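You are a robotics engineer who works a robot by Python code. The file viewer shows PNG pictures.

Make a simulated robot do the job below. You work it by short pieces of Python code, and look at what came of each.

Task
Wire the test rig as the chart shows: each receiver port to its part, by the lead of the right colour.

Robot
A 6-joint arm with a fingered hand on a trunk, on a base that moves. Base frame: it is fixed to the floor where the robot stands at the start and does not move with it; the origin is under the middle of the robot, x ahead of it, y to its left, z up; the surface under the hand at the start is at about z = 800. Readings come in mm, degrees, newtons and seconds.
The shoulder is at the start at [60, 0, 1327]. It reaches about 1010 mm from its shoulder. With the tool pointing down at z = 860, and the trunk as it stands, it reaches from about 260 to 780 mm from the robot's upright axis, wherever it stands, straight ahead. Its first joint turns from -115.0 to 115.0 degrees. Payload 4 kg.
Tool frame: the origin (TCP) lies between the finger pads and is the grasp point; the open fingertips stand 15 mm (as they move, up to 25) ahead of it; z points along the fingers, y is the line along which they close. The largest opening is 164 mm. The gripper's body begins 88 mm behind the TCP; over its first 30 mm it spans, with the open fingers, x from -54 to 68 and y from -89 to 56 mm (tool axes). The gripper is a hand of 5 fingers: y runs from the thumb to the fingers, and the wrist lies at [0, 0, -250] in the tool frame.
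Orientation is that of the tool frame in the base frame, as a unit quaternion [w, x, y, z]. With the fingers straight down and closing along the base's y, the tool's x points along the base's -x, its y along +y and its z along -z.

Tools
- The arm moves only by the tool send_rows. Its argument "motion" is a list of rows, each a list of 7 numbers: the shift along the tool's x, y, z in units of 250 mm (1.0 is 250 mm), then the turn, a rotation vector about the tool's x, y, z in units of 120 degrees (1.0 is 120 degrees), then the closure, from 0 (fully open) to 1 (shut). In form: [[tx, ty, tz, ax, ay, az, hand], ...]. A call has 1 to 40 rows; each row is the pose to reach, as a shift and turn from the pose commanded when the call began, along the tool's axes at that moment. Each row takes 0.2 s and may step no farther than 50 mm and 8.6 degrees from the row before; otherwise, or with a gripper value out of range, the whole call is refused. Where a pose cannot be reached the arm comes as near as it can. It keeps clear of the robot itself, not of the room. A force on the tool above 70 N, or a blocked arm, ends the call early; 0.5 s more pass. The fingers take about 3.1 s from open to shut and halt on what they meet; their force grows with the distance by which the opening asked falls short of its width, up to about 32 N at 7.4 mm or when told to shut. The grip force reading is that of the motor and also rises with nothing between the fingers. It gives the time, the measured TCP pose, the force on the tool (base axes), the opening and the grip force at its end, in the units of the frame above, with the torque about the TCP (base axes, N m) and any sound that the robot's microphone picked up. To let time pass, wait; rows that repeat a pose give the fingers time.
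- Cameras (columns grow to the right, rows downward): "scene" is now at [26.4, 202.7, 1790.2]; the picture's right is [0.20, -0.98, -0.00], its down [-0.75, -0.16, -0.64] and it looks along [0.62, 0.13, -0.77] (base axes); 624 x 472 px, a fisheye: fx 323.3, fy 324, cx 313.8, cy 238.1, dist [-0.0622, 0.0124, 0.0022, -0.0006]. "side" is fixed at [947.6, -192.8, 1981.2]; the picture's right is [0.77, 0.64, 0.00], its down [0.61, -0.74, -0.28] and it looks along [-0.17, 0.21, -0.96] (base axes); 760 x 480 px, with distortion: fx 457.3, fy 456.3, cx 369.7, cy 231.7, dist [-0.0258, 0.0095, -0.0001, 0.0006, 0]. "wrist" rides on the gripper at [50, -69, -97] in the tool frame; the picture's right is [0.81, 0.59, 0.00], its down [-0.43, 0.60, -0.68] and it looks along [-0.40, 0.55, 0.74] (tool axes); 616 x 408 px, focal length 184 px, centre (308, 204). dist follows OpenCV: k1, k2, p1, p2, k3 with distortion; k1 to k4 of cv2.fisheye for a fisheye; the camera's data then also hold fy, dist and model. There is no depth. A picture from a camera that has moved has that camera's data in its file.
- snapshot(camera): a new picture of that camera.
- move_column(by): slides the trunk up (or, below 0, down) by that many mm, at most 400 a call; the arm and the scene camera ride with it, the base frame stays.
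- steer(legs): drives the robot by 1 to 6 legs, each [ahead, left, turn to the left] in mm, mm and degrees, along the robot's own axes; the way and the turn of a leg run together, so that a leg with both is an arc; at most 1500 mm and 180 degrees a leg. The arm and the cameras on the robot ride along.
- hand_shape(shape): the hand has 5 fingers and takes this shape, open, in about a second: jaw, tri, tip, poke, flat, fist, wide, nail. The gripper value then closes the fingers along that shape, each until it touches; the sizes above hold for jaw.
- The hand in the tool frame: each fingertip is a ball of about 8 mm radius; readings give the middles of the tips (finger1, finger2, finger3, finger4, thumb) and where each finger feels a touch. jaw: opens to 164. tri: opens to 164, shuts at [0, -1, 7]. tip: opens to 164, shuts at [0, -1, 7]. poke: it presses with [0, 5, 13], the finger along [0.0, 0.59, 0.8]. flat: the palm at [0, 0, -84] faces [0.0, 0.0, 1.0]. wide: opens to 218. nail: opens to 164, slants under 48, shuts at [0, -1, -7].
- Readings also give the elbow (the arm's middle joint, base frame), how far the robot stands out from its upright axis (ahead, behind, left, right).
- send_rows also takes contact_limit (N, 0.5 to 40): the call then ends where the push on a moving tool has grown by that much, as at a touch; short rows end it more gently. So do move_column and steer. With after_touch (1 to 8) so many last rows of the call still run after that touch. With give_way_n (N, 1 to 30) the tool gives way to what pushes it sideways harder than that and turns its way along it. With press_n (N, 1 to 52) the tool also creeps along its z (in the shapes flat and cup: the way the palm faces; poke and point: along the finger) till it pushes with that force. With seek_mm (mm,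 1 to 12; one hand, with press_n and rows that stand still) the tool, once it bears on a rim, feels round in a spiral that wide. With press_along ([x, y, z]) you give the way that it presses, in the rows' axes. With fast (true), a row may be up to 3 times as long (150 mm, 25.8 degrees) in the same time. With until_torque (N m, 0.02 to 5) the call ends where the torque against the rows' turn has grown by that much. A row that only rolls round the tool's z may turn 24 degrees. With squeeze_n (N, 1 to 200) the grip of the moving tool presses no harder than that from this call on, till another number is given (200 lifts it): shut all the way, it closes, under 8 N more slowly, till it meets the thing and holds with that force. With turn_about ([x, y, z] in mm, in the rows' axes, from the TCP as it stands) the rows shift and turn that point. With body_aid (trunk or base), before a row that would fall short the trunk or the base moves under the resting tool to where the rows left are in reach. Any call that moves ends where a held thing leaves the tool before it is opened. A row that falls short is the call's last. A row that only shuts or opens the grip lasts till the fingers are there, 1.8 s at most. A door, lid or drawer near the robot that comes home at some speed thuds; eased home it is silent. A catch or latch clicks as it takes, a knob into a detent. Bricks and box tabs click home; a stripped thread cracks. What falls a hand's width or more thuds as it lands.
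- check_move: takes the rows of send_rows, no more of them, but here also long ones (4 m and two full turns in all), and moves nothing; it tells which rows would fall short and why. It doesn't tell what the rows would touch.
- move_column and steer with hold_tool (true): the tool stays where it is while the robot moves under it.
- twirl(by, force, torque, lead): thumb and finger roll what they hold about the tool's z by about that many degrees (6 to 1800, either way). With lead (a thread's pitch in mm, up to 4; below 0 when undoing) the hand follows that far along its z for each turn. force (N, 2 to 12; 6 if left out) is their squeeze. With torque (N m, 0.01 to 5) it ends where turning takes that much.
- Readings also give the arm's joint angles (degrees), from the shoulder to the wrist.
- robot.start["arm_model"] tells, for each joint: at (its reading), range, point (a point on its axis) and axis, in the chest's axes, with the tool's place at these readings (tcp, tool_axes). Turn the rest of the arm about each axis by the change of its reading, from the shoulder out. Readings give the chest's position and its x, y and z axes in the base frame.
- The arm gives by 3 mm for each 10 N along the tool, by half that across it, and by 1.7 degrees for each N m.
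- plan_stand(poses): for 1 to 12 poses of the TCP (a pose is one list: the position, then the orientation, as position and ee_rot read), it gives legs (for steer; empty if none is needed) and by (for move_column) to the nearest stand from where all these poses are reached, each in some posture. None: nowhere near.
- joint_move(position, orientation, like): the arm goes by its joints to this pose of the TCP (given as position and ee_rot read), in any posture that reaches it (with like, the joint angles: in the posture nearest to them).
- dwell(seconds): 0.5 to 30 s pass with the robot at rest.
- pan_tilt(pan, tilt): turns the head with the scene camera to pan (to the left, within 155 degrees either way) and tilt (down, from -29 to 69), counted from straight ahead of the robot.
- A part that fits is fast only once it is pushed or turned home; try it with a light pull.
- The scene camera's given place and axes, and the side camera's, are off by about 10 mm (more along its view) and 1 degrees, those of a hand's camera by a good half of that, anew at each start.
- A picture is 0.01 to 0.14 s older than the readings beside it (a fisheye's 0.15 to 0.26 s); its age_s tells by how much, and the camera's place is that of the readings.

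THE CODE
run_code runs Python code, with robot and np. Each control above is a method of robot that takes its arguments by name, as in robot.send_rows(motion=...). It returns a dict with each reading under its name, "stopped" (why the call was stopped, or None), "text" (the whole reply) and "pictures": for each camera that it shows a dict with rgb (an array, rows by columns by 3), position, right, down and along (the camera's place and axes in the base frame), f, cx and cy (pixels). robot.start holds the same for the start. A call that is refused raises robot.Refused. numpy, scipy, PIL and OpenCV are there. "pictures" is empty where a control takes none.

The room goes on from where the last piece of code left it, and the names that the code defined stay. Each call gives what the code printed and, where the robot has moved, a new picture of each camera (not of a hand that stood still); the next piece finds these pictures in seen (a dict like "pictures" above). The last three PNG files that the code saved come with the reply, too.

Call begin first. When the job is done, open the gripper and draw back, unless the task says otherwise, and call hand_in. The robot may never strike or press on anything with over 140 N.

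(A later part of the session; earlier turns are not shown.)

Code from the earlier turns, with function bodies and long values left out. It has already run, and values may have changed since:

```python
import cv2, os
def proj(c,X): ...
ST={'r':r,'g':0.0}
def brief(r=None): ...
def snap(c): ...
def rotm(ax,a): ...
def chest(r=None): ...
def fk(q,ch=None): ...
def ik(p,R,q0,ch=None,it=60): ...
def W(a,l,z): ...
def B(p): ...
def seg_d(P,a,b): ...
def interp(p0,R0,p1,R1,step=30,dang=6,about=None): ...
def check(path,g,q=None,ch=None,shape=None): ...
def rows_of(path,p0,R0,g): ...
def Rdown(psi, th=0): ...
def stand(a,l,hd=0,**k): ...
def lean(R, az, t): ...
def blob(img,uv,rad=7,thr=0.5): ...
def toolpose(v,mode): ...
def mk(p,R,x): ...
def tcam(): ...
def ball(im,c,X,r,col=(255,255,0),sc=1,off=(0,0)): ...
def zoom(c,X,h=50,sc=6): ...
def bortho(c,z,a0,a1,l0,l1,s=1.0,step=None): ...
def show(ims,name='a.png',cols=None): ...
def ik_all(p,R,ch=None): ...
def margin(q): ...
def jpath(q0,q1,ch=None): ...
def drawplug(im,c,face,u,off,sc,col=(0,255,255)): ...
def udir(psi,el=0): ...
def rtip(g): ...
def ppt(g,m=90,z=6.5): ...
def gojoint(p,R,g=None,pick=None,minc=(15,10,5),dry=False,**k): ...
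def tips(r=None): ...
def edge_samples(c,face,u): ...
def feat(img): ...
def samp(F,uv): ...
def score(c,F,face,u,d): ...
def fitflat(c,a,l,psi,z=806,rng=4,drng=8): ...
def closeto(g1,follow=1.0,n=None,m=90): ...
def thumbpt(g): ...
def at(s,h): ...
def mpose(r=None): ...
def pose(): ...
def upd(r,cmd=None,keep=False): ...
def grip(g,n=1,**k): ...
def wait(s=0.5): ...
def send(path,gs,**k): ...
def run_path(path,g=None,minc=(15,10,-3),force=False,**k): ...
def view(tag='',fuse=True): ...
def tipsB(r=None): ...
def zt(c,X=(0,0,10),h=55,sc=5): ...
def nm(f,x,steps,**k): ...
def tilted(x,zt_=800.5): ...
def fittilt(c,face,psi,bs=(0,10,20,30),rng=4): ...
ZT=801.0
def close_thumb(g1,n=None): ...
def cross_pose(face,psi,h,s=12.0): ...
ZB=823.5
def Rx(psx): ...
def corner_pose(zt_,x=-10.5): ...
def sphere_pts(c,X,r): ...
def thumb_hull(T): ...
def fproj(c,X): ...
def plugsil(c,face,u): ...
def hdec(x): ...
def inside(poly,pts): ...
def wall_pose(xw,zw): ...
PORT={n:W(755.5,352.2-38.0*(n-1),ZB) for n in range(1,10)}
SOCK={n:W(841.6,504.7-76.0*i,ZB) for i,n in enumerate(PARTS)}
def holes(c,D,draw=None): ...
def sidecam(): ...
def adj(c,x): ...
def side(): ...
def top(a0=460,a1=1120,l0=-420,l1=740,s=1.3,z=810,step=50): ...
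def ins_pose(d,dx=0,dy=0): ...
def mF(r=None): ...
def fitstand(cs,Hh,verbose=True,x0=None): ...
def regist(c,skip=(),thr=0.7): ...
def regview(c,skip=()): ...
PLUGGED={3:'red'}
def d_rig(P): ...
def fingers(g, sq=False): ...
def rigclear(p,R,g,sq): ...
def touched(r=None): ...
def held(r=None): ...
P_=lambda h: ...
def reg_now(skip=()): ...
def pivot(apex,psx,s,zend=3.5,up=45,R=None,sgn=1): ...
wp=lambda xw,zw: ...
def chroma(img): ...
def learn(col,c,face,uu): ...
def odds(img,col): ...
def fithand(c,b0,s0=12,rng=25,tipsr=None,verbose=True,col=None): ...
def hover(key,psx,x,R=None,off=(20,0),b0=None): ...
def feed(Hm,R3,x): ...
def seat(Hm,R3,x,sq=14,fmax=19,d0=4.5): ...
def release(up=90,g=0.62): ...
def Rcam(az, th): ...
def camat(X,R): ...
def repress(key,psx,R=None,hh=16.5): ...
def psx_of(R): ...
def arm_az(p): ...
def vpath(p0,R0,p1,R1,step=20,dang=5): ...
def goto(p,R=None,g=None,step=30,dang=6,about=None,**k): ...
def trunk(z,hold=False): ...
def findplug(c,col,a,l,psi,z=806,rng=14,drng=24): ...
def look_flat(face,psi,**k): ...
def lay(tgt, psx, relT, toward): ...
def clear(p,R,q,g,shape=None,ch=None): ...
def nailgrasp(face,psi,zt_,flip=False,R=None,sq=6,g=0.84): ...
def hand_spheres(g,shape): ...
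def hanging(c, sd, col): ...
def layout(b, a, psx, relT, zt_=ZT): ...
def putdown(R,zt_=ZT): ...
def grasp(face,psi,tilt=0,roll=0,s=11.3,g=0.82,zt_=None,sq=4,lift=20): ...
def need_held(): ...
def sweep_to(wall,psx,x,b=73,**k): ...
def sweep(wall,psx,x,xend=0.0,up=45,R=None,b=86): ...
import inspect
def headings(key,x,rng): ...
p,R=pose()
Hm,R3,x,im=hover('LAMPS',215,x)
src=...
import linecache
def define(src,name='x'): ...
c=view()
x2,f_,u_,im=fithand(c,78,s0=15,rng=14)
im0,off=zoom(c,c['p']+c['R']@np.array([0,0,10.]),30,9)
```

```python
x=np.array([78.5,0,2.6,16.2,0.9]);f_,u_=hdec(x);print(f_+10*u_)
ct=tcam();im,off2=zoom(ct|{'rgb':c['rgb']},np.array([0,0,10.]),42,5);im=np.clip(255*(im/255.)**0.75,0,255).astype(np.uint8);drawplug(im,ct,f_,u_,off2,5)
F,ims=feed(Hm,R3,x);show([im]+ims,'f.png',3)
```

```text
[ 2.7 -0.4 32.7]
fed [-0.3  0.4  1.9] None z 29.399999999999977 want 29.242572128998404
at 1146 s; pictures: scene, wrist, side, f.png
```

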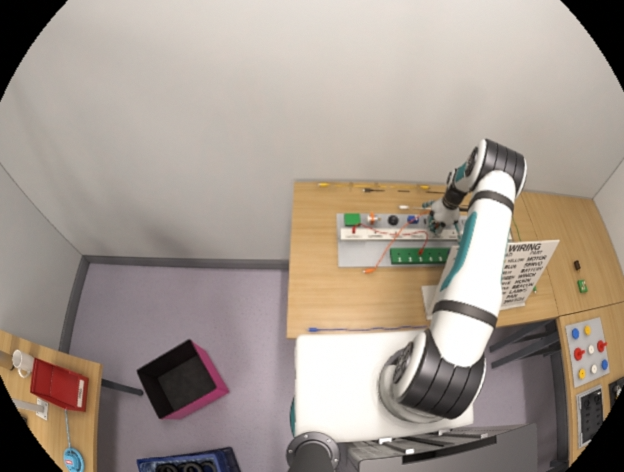

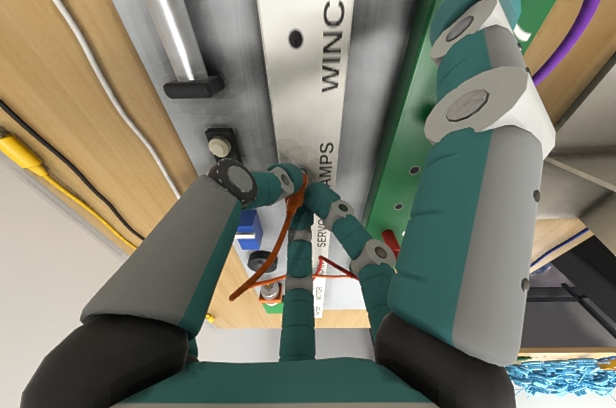

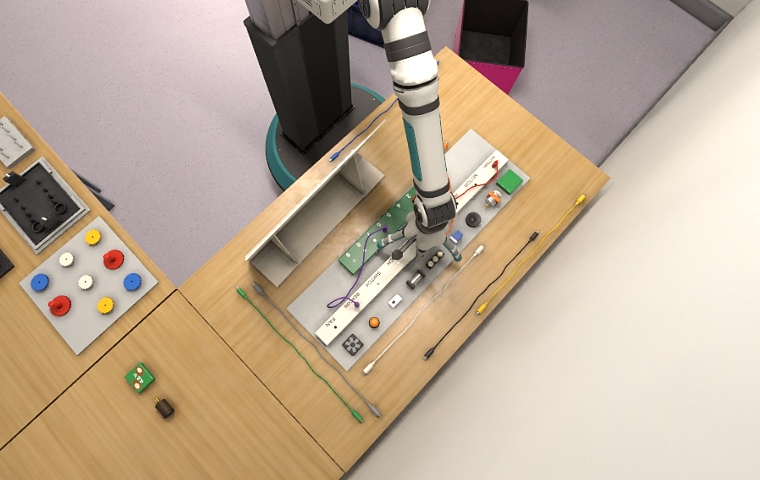

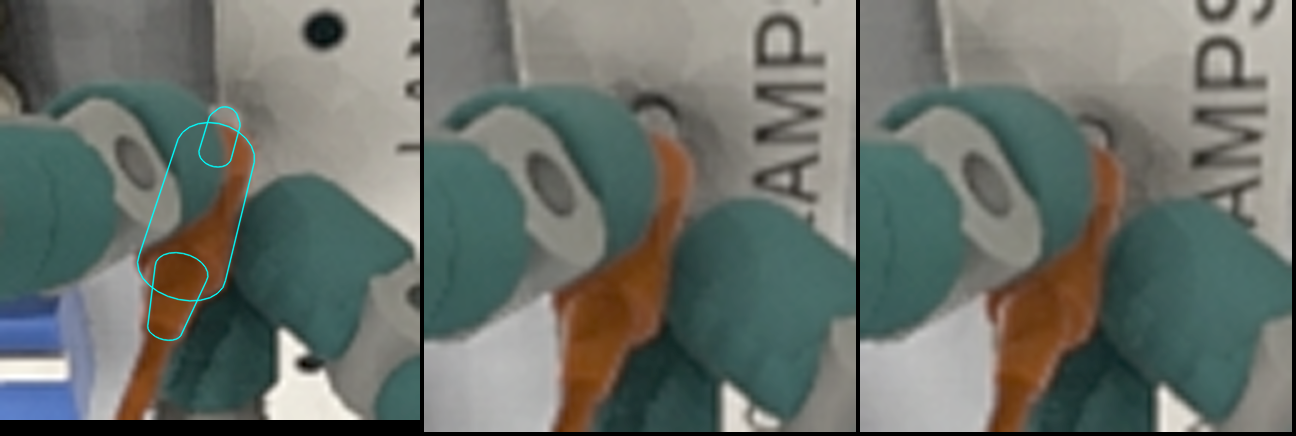

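```python
dep,Fp=seat(Hm,R3,x);print(tipsB()[[1,2,4],2]-ZB);tips()
c=view(fuse=False);im,off=zoom(c,c['p']+c['R']@np.array([0,0,10.]),40,6);show([np.clip(255*(im/255.)**0.7,0,255).astype(np.uint8)],'f.png',1)
```

```text
upright [0.3 0.3 0.2] None
  d 6.0 depth 5.4 F [0.3 0.2 2. ] gap 6.3  
  d 7.5 depth 5.7 F [ 0.2 -0.1  3.1] gap 5.9  
  d 9.0 depth 7.3 F [ 0.2 -0.2  4.4] gap 5.3  
  d 10.5 depth 8.9 F [ 0.2 -0.   6.7] gap 5.3  
  d 12.0 depth 8.7 F [0.7 0.2 7.7] gap 5.4  
  d 13.5 depth 9.1 F [-0.6  1.   8.9] gap 6.5  
  d 14.7 depth 11.4 F [-0.2  1.1  7.1] gap 6.5  
  d 16.2 depth 13.0 F [-0.6 -0.8  6.9] gap 6.8  
  d 17.7 depth 13.3 F [-0.8  0.8  8. ] gap 6.7  
  d 19.2 depth 13.6 F [-2.9 -0.4 11.8] gap 6.4  
  d 20.4 depth 16.0 F [-3.6 -0.6 12.9] gap 7.0  
  d 21.6 depth 16.4 F [-3.9 -0.  15.5] gap 7.1  
  d 22.8 depth 14.7 F [-3.6 -1.  18.1] gap 5.8  
  d 24.0 depth 14.9 F [-4.4 -1.  20. ] gap 5.8  
unloaded depth 12.4 F [-2.2  0.4  0.5]; pull -2.3 N; end [-0.8 -1.3  0.9]
[14.6 12.  12.9]
gap 5.8 ff 14.0 F [-0.6, -1.4, 1.7] tips [[88.1, -29.0, 5.0], [5.3, 6.0, 4.7], [-6.7, 9.1, 7.3], [-89.7, -28.9, 4.8], [0.1, -8.9, 6.4]] touch [None, [1.2, 2.9, 4.7], [-4.9, 4.5, 7.2], None, [-0.6, -7.0, 6.5]] stop None
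at 1175 s; pictures: scene, wrist, side, f.png
```

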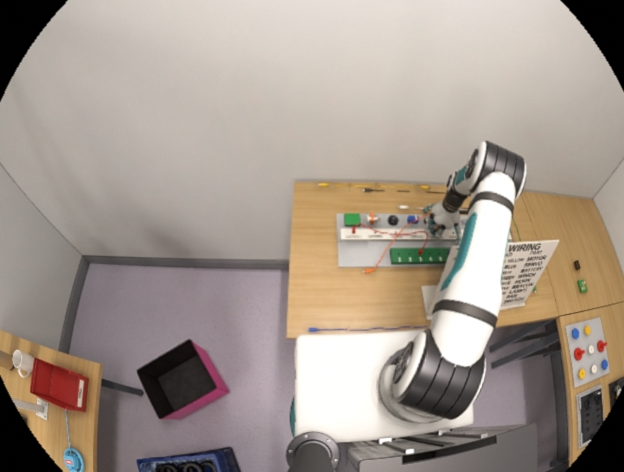

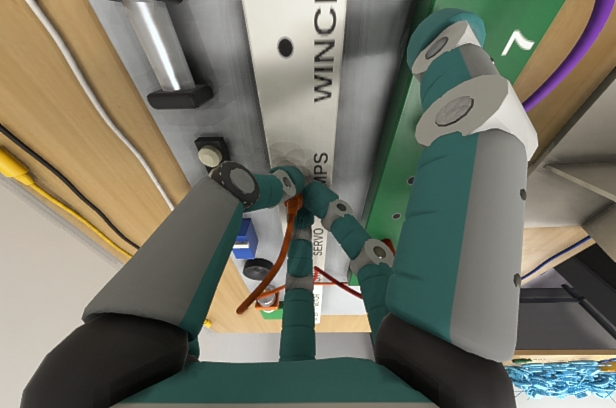

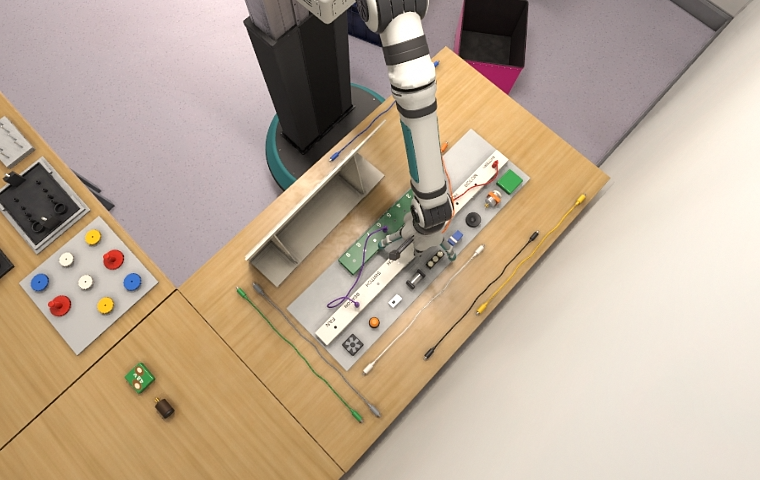

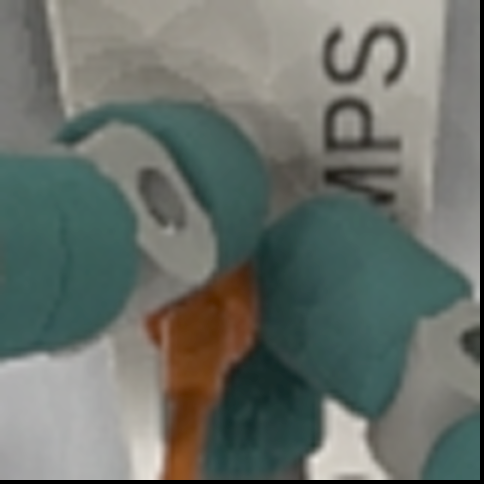

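```python
PLUGGED['LAMPS']='orange'
c=release(up=100)
def seatpic(c,key,sc=6,h=40):
    H=(PORT|SOCK)[key];im,off=zoom(c,H+[0,0,14],h,sc);im=np.clip(255*(im/255.)**0.7,0,255).astype(np.uint8);im2=im.copy();drawplug(im2,c,H,np.array([0,0,-1.]),off,sc);return [im,im2]
show(seatpic(c,'LAMPS'),'f.png',2)
```

```text
at 1183 s; pictures: scene, wrist, side, f.png
```

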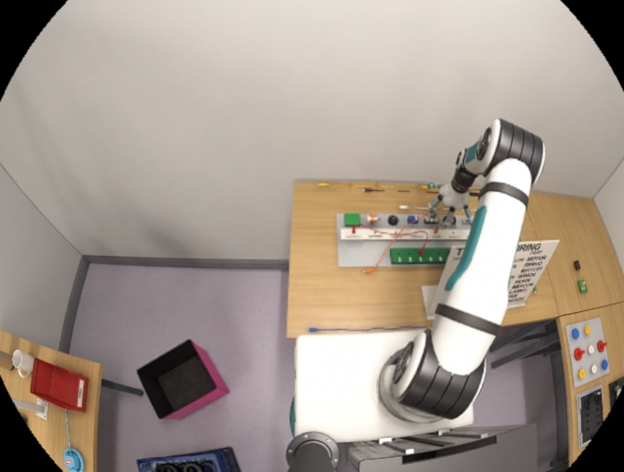

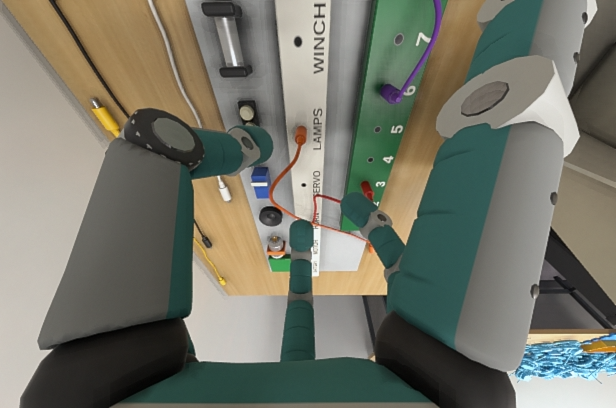

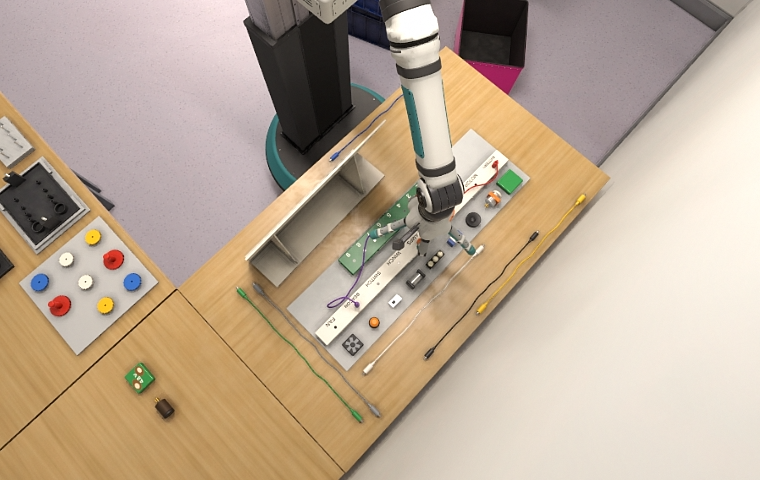

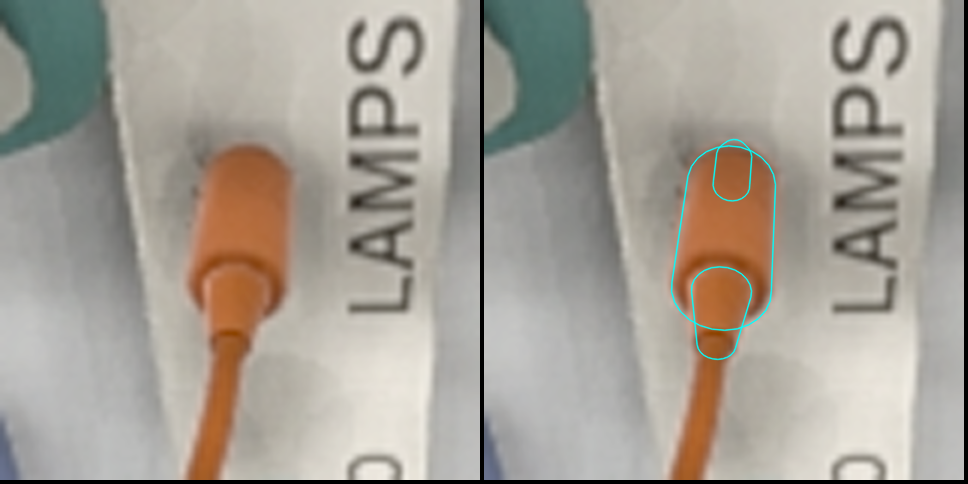

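```python
p,R=pose();goto(np.r_[p[:2],1010],R)
im0=top(560,960,250,650,2,ZT+5)
goto(W(730,450,1000),Rx(150),g=0.72);
goto(W(710,470,900),Rx(150));wait()
c=view();show([im0,bortho(c,806,640,780,400,540,5,20)],'t.png',2)
```

```text
at 1188 s; pictures: scene, wrist, side, t.png
```

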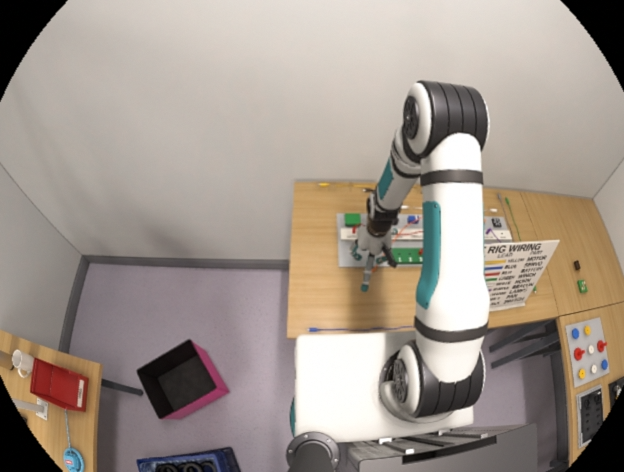

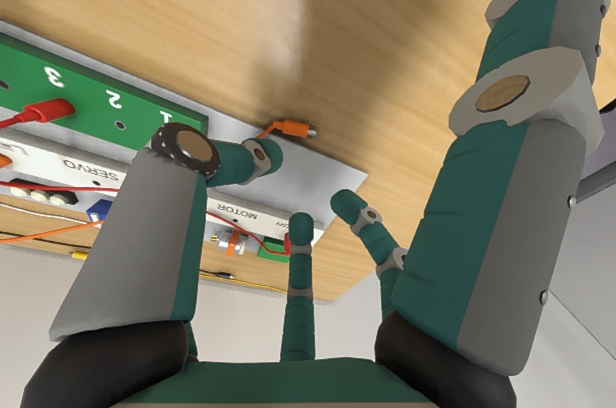

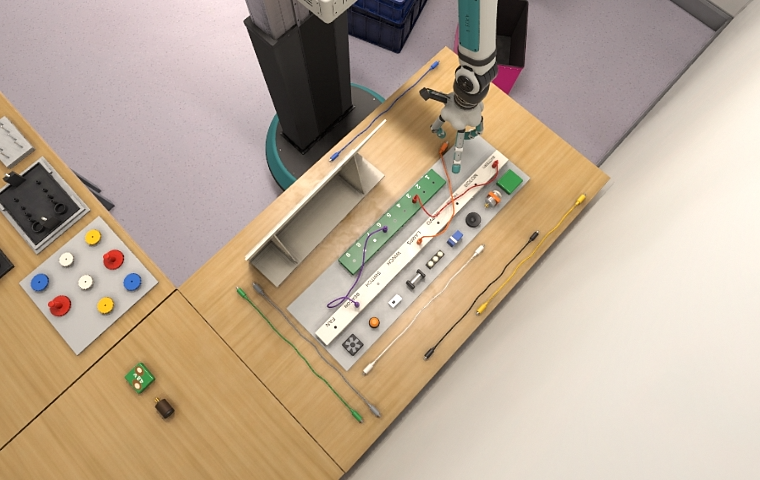

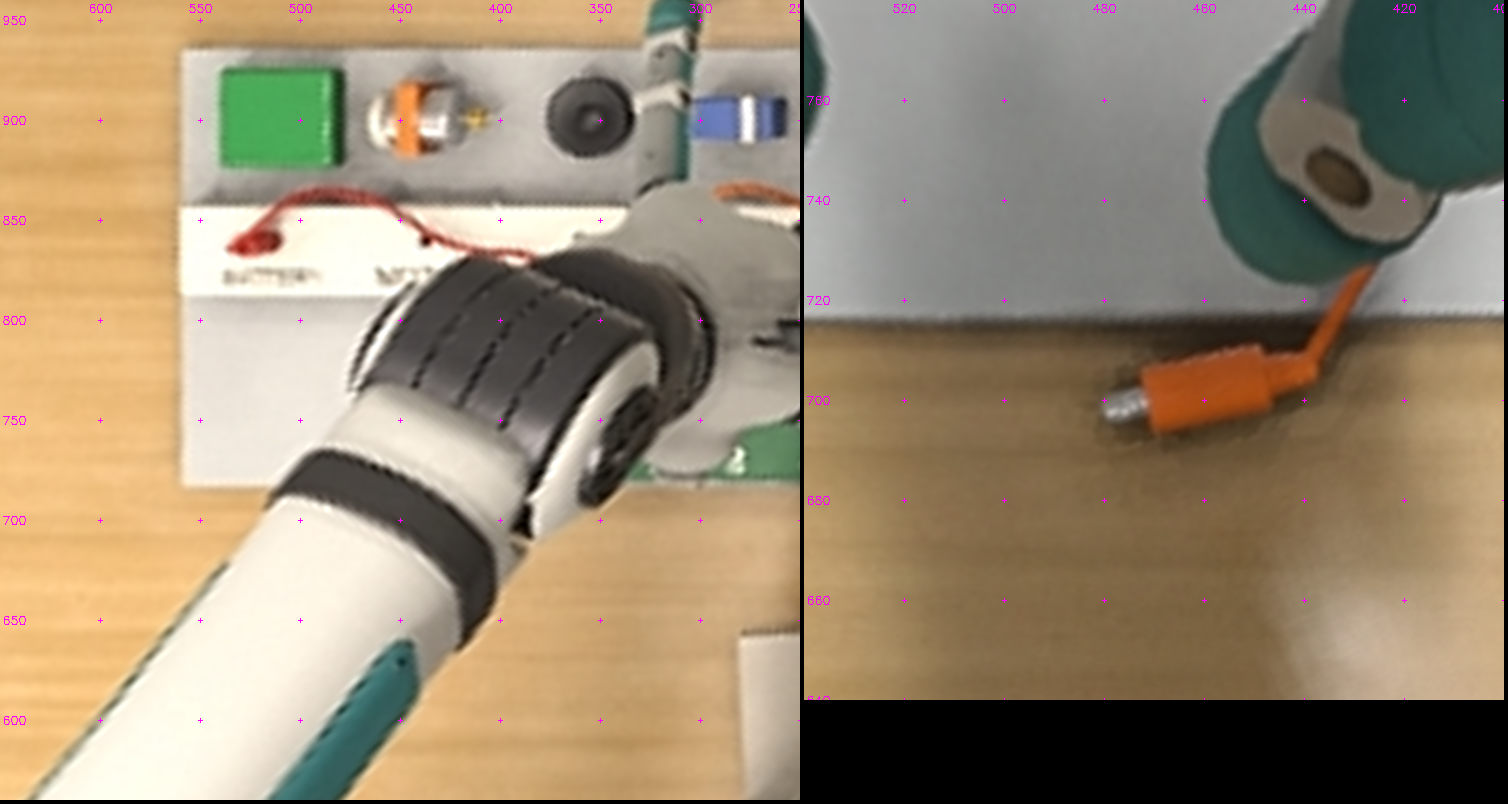

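```python
face,psi,im=look_flat(W(700,471,806),101,rng=4,drng=8)
def nudge(face,psi,steps,g=0.82,h0=14.5,zt_=ZT):
    # steps: list of (da,dl,h)
    u=udir(psi);R=Rx(psi);c0=B(face-12*u)
    P_=lambda da,dl,h:W(c0[0]+da,c0[1]+dl,zt_+h)-R@np.array([0,-1.4,6.5])
    goto(P_(0,0,32),R,g=g,step=8);grip(g,2,squeeze_n=200);goto(P_(0,0,h0),R,step=3,contact_limit=4,minc=(10,5,-10))
    for s in steps: goto(P_(*s),R,step=3,contact_limit=5,minc=(10,5,-10))
    p,_=pose();goto(p+[0,0,6],R,step=3,minc=(10,5,-10));goto(p+[0,0,40],R,step=8,minc=(10,5,-10))
nudge(face,psi,[(-16,2,14),(-22,3,10.5),(-32,4,10.5)])
face,psi,im2=look_flat(W(676,474,806),101,rng=9,drng=20)
show([im,im2],'f.png',2)
```

```text
plug [698.4 471.  806. ] 99.8 0.247
plug [673.9 471.9 806. ] 103.1 0.254
at 1202 s; pictures: scene, wrist, side, f.png
```

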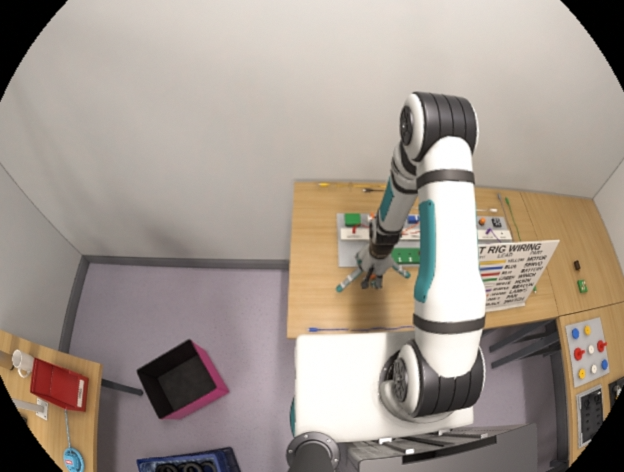

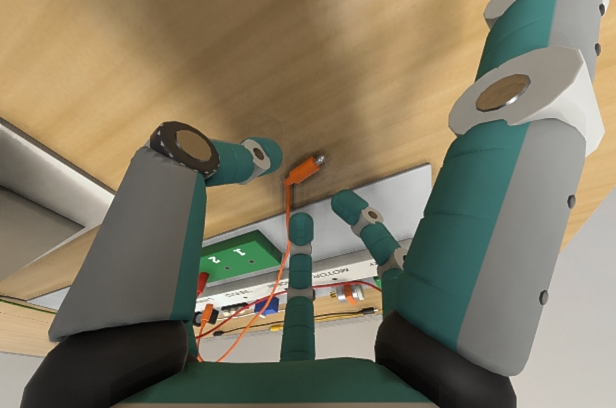

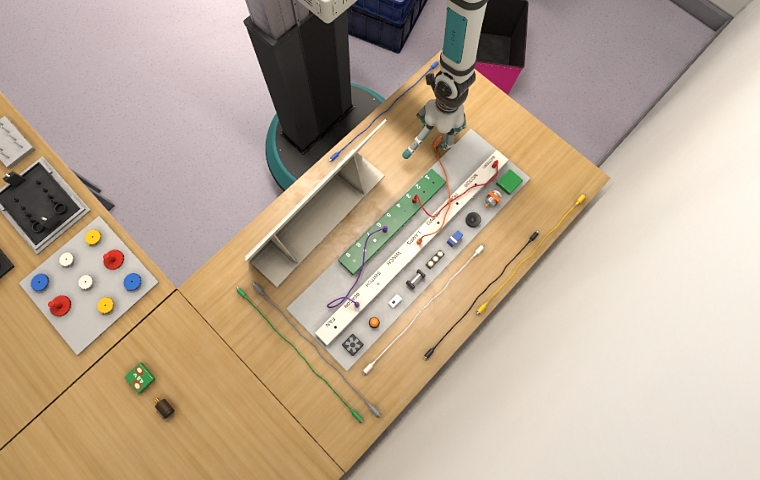

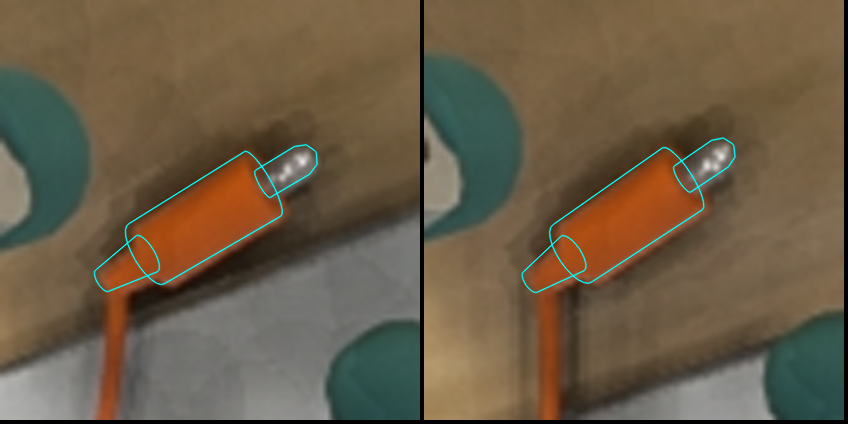

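```python
x,ims=grasp(face+W(0.7,0,0),psi-1.5,s=12.3)
show(ims,'f.png',2)
```

```text
rig clear [ 0.5 17. ] [0.5 4. ]
STOPPED stopped in row 9: the force on the tool changed by as much as was aske
tips down at [9.4 8.7 8.8]
gap 10.8 ff 4.1 F [0.2, -0.4, -0.3] tips [[100.7, -32.7, -0.9], [8.6, 11.2, 6.2], [-8.1, 11.6, 6.9], [-97.7, -30.7, 1.2], [-0.5, -13.6, 6.8]] touch [None, [7.6, 5.1, 7.4], [-8.2, 5.6, 7.8], None, [-0.1, -7.5, 8.7]] stop None
fit [(357, array([-4.9, -4.3,  4.6, 10.7,  0.8])), (357, array([-4.9, -3.9,  4.1, 11. ,  0.5])), (357, array([-4.2, -3.5,  5. , 10.6,  1.1]))] tip [21.  -2.1  9.3] centre [ 0.4 -0.5 11.1]
at 1212 s; pictures: scene, wrist, side, f.png
```

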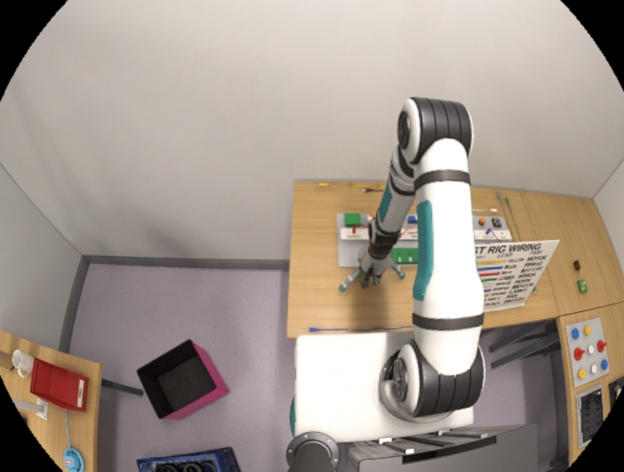

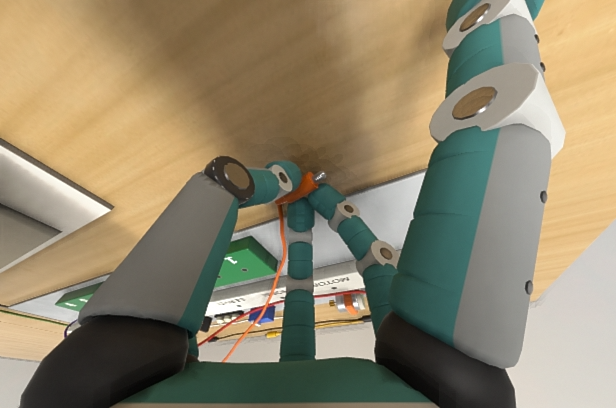

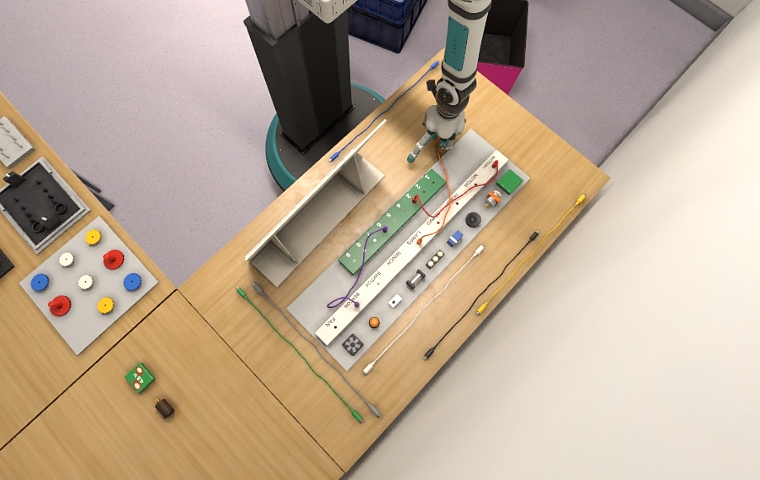

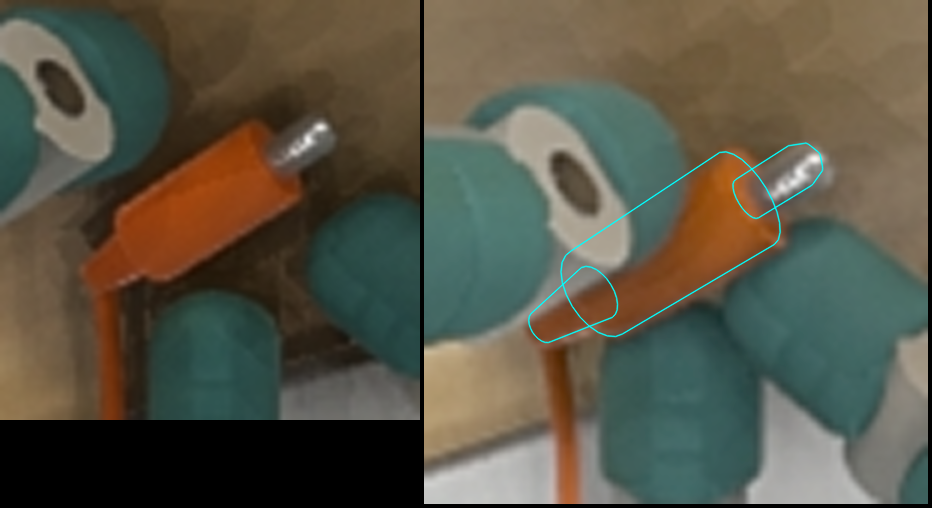

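```python
src=inspect.getsource(fithand).replace("O=odds(big,col)","O=odds(big,col).astype(np.float32);dl=DIL.get(col,0);O=cv2.dilate(O,cv2.getStructuringElement(cv2.MORPH_ELLIPSE,(2*dl+1,2*dl+1))) if dl else O")
DIL={'orange':3};define(src,'fithand')
p,R=pose();goto(np.r_[p[:2],ZB+48],R,step=8)
x,im=pivot(W(724.5,380,ZB),163,11.3,zend=3)
x2,im2=sweep_to(W(779,366,ZB),180,x,b=77);x=x2;tips()
show([im,im2],'f.png',2)
```

```text
reg (array([3.2, 0. ]), 2)
rig clear at the end [3.3 6.3]
gap 10.5 ff 4.0 F [0.2, 0.7, -0.2] tips [[97.5, -30.2, 1.0], [7.9, 11.3, 5.6], [-7.4, 11.9, 6.1], [-97.7, -30.7, 1.2], [0.4, -11.5, 5.3]] touch [None, [6.3, 5.6, 7.7], [-4.2, 5.8, 3.8], None, [0.6, -6.0, 6.0]] stop None
fit [(626, array([54.3, -0.7, -2. , 12.8,  1.8])), (626, array([54.8, -0.5, -2. , 12.7,  1.7])), (626, array([54.4, -0.8, -2.2, 12.5,  1.6]))] tip [14.9  0.2 23.8] centre [1.6 0.5 5.4]
reg (array([-0.5,  0.8]), 2)
hc [13.4  0.2 21.8] z0 18.8 xend 8.7 rig clear [5.2 6.3] [4.3 7.3]
fit [(606, array([74.2,  0.3, -2.9, 11.1,  1.5])), (606, array([74.1,  0.1, -2.7, 11.4,  1.7])), (605, array([74.9,  0.5, -3.3, 10.7,  1.2]))] tip [ 8.6  0.3 26. ] centre [2.8 0.2 5.7]
gap 10.2 ff 4.3 F [0.4, -0.6, -0.3] tips [[97.9, -32.3, 0.3], [7.8, 10.6, 6.2], [-6.5, 9.6, 5.5], [-98.0, -31.4, 1.1], [0.4, -11.5, 5.3]] touch [None, [4.2, 6.5, 7.2], [-1.8, 6.8, 5.4], None, [1.5, -6.5, 5.6]] stop None
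at 1233 s; pictures: scene, wrist, side, f.png
```

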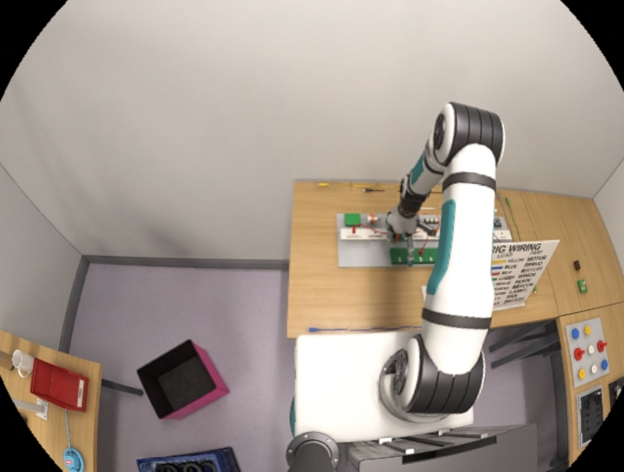

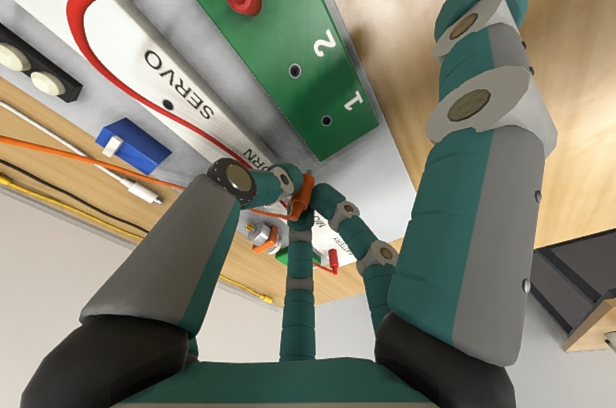

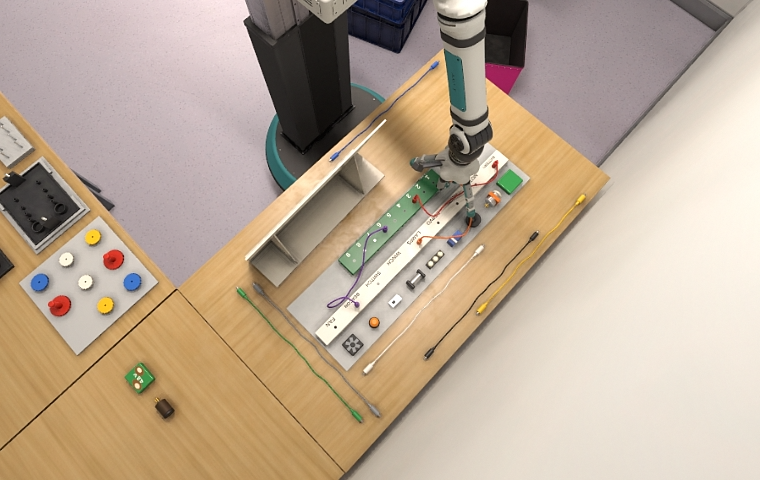

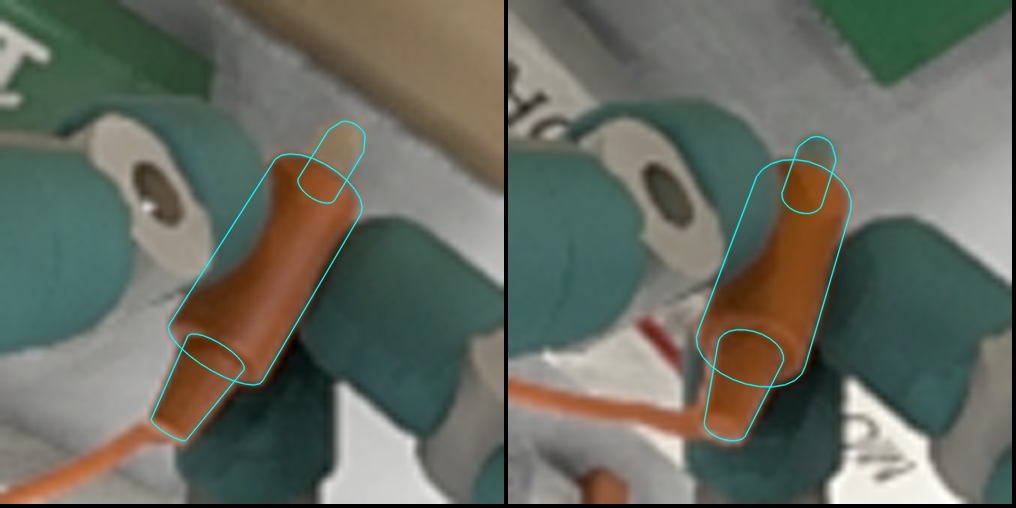

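```python
headings(7,x,[90,160,170,180,190,200,270])
R=Rx(180);p,_=pose();goto(np.r_[p[:2],950],R,step=10)
goto(W(860,330,1080),R,step=12);need_held()
stand(224,300,hold_tool=True)
goto(W(950,220,1090),R,step=12);goto(W(950,175,960),R,step=10);wait();im1=top(680,1060,0,420,1.6,ZT+25)
goto(W(790,130,940),R,step=9);need_held()
show([im1],'t.png',1)
```

```text
90 [0.3 3.8] [ 3.3 17.4] [ 0.3 17.4]
160 [-5.6  3.8] [-6.7 16.8] [-6.7 16.8]
170 [-1.3  3.8] [-0.2 17.2] [-0.4 17.2]
180 [0.3 3.8] [ 0.3 15.2] [ 0.3 15.2]
190 [0.3 3.8] [ 0.3 10.5] [ 0.3 10.5]
200 [-3.1  3.8] [-1.5 10. ] [-1.7 10. ]
270 [0.3 5.4] [ 0.3 20. ] [ 0.3 20. ]
stand [225.3 308.4] 1.0 None
at 1253 s; pictures: scene, wrist, side, t.png
```

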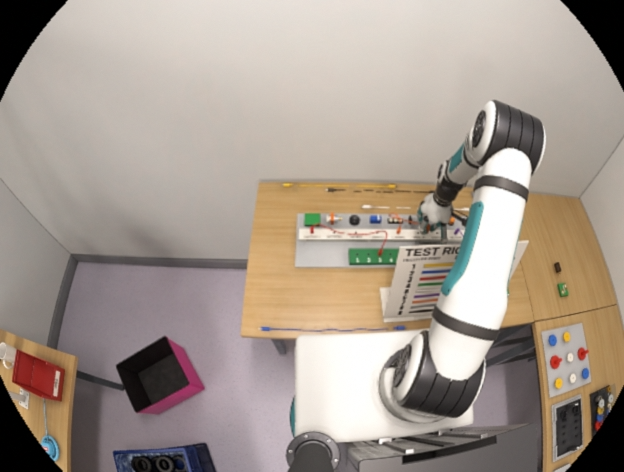

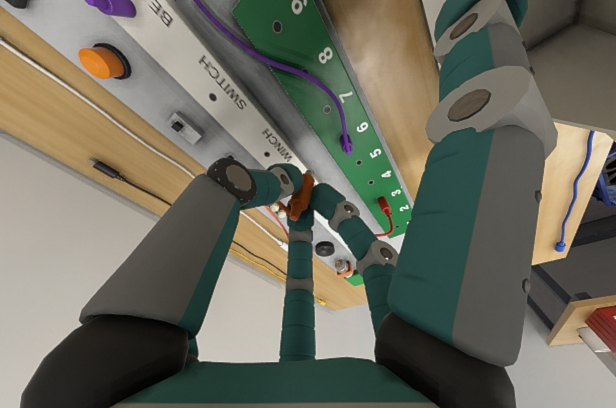

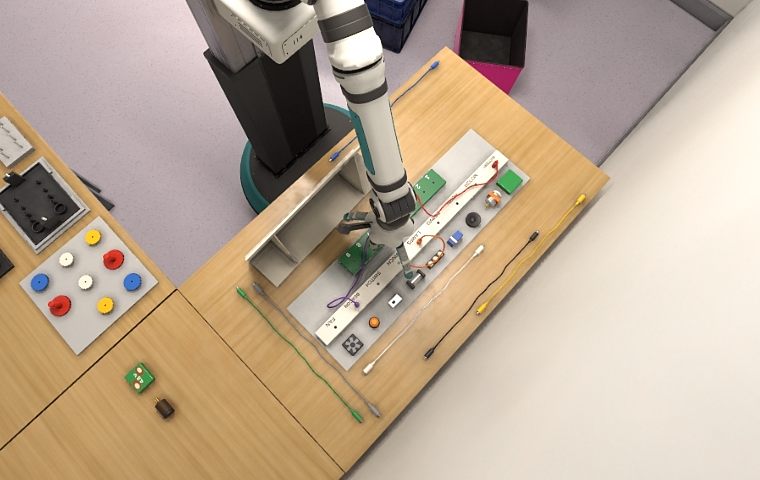

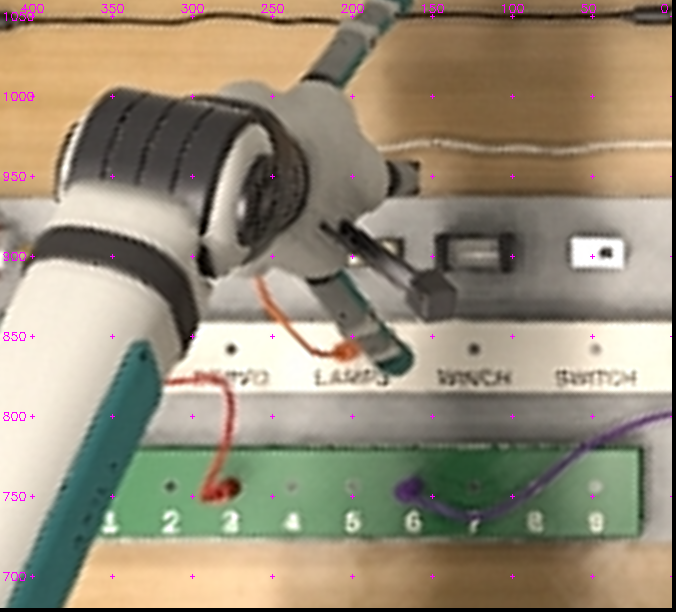

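```python
def plugclear(p,R,g,sq,skip=()):
    out=1e9
    for S in fingers(g,sq):
        P=S[:,:3]@R.T+p
        for k in PLUGGED:
            if k in skip: continue
            X=(PORT|SOCK)[k];out=min(out,(np.minimum(seg_d(P,X,X+[0,0,24])-6,seg_d(P,X,X+[0,0,36])-3)-S[:,3]).min())
    return round(float(out),1)
def headings(key,x,rng):
    f_,u_=hdec(x);cen=f_-x[3]*u_
    for psx in rng:
        R3=Rx(psx);p=(PORT|SOCK)[key]+[0,0,min(x[3],14)-1]-R3@cen
        print(psx,'plugs',[plugclear(p,R3,g,g==1,(key,)) for g in (1,0.8,0.72,0.62)],'splayed',[round(rigclear(p,R3,g,g==1)[1],1) for g in (1,0.62)])
headings(7,x,[70,80,90,100,110,170,175,180,185,190,195,250,260,270,280,290])
```

```text
70 plugs [23.5, 21.8, 21.8, 21.8] splayed [np.float64(3.8), np.float64(16.8)]
80 plugs [21.6, 21.8, 23.4, 26.6] splayed [np.float64(3.8), np.float64(16.8)]
90 plugs [17.3, 17.9, 18.6, 21.2] splayed [np.float64(3.8), np.float64(17.4)]
100 plugs [12.2, 13.8, 13.6, 15.3] splayed [np.float64(3.8), np.float64(21.1)]
110 plugs [7.1, 8.0, 8.6, 9.2] splayed [np.float64(3.8), np.float64(21.6)]
170 plugs [-1.3, -1.3, -0.4, -0.2] splayed [np.float64(3.8), np.float64(17.2)]
175 plugs [1.2, 1.9, 2.7, 3.0] splayed [np.float64(3.8), np.float64(18.3)]
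180 plugs [3.8, 5.1, 5.2, 6.2] splayed [np.float64(3.8), np.float64(15.2)]
185 plugs [5.5, 7.0, 7.0, 8.4] splayed [np.float64(3.8), np.float64(11.4)]
190 plugs [2.7, 4.0, 4.1, 5.1] splayed [np.float64(3.8), np.float64(10.5)]
195 plugs [-0.2, 0.8, 1.3, 1.8] splayed [np.float64(3.8), np.float64(10.0)]
250 plugs [2.5, 4.0, 3.9, 6.0] splayed [np.float64(3.8), np.float64(7.8)]
260 plugs [8.3, 9.1, 9.6, 12.5] splayed [np.float64(3.8), np.float64(16.9)]
270 plugs [13.4, 13.6, 15.1, 18.8] splayed [np.float64(5.4), np.float64(20.0)]
280 plugs [16.8, 18.1, 20.5, 21.2] splayed [np.float64(3.8), np.float64(16.8)]
290 plugs [17.9, 16.8, 16.8, 16.8] splayed [np.float64(3.8), np.float64(16.8)]
at 1253 s; pictures: none, as the robot has not moved
```

```python
goto(W(780,115,940),Rx(85),step=9,dang=5);need_held()
Hm,R3,x,im=hover(7,85,x);tips()
show([im],'f.png',1)
```

```text
reg (array([1.6, 0.1]), 3)
hole 7 [0. 0.] 0.55
fit [(590, array([73.8,  0.3, -2.1, 12.2,  1.7])), (590, array([74.3,  0.4, -2.3, 11.9,  1.5])), (589, array([74.3,  0.5, -2.4, 11.9,  1.5]))] tip [ 8.2  0.5 27.2] centre [2.  0.4 5.9]
gap 10.2 ff 4.5 F [0.6, -0.1, -0.3] tips [[97.9, -32.3, 0.3], [7.8, 10.6, 6.2], [-6.5, 9.6, 5.5], [-97.4, -30.8, 1.2], [0.4, -11.5, 5.3]] touch [None, [4.6, 6.0, 7.8], [-1.4, 5.9, 4.8], None, [1.2, -5.7, 5.9]] stop None
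at 1260 s; pictures: scene, wrist, side, f.png
```

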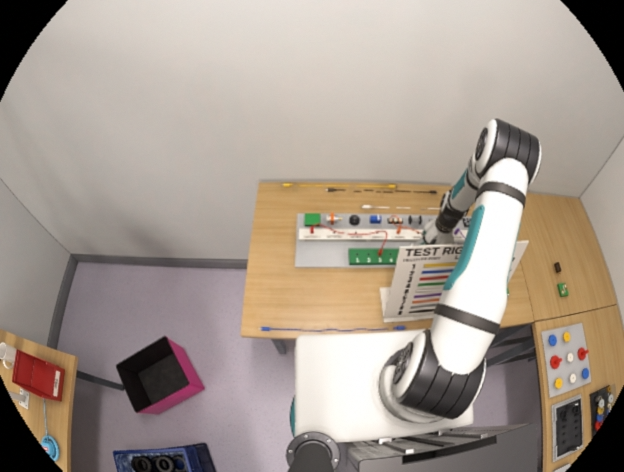

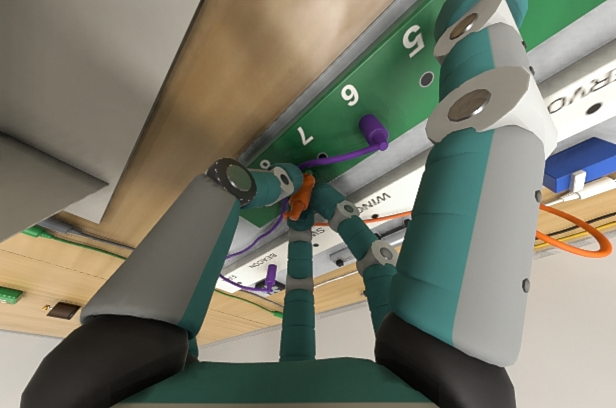

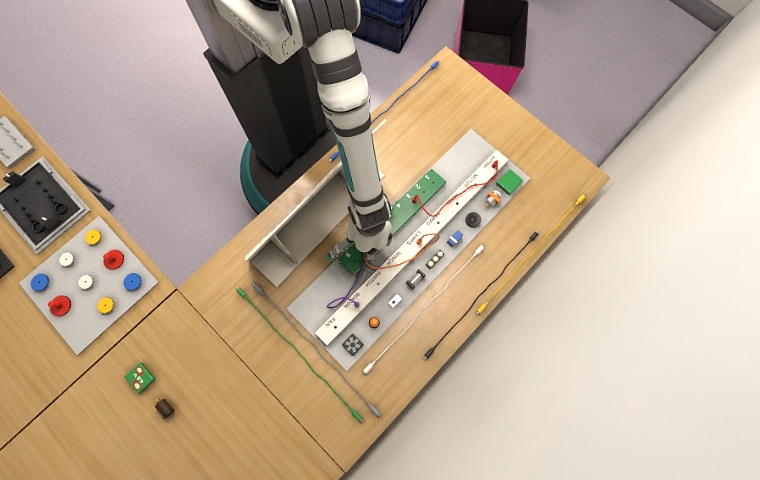

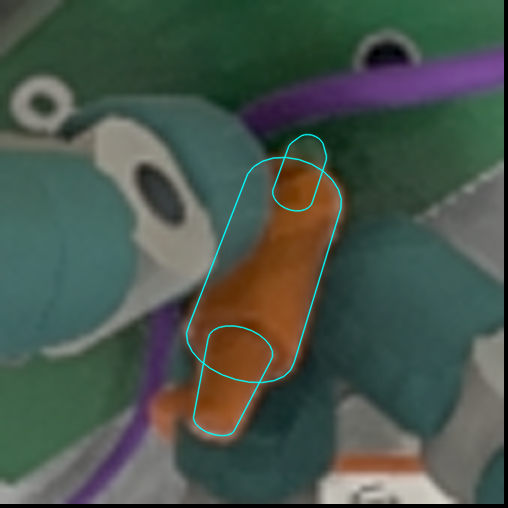

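```python
F,ims=feed(Hm,R3,x);show(ims,'f.png',2)
```

```text
fed [-0.5  0.2  3. ] None z 23.0 want 23.81776539188843
at 1265 s; pictures: scene, wrist, side, f.png
```

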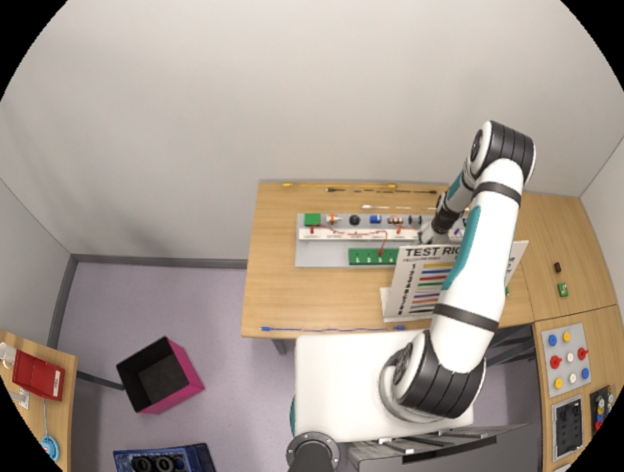

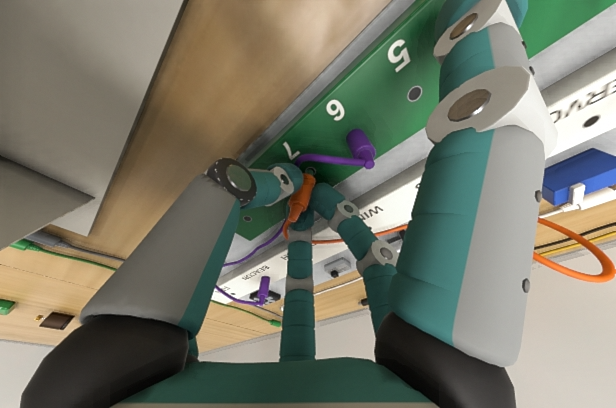

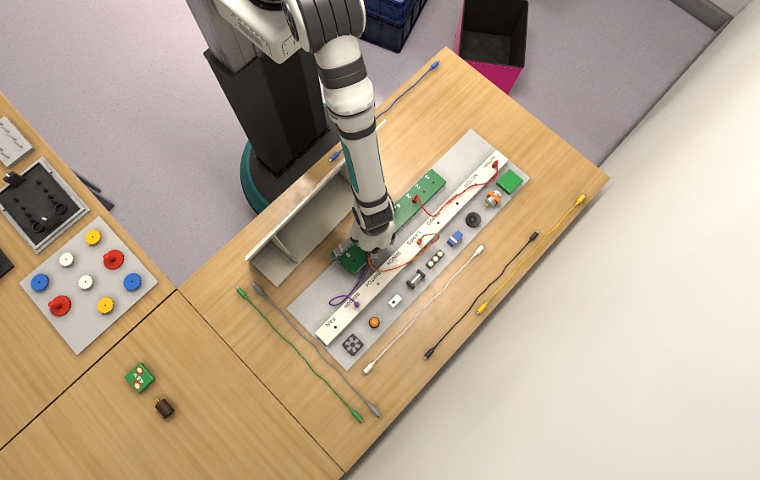

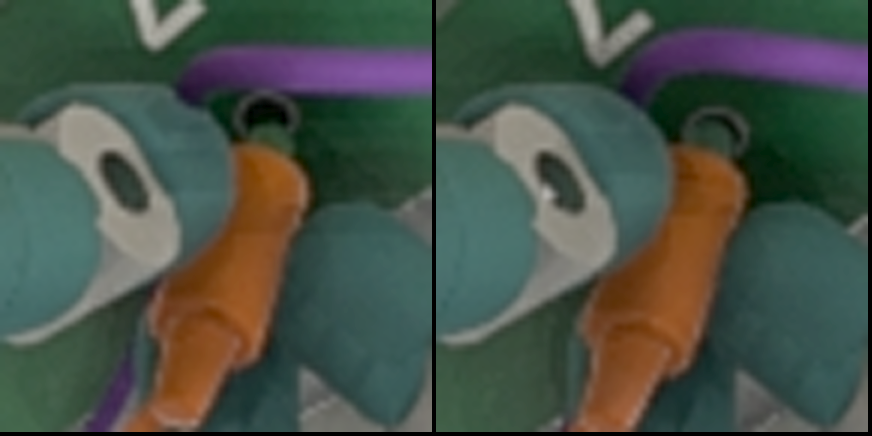

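```python
p,R=pose();goto(p+[0,0,9]-R3@np.array([7,0,0]),R,step=2);wait();c=reg_now()
hs=holes(c,{7:PORT[7]});print({k:(B(v[0]-PORT[7])[:2],v[1]) for k,v in hs.items()})
x2,f_,u_,im=fithand(c,x[0],s0=x[3],rng=14)
im2,off=zoom(c,PORT[7],25,9);q_=(proj(c,PORT[7][None])[0]-off+0.5)*9-0.5;im2=np.clip(255*(im2/255.)**0.7,0,255).astype(np.uint8);cv2.circle(im2,(int(q_[0]),int(q_[1])),2,(255,0,0),-1)
show([im,im2],'f.png',2)
```

```text
reg (array([0.5, 0.8]), 2)
{}
fit [(624, array([68. , -3. , -2.6, 11.7,  1.4])), (624, array([69.3, -2.1, -2.4, 12. ,  1.6])), (624, array([68.5, -2.5, -2.4, 12.2,  1.7]))] tip [10.6 -1.  25.6] centre [2.4 0.1 5.5]
at 1267 s; pictures: scene, wrist, side, f.png
```

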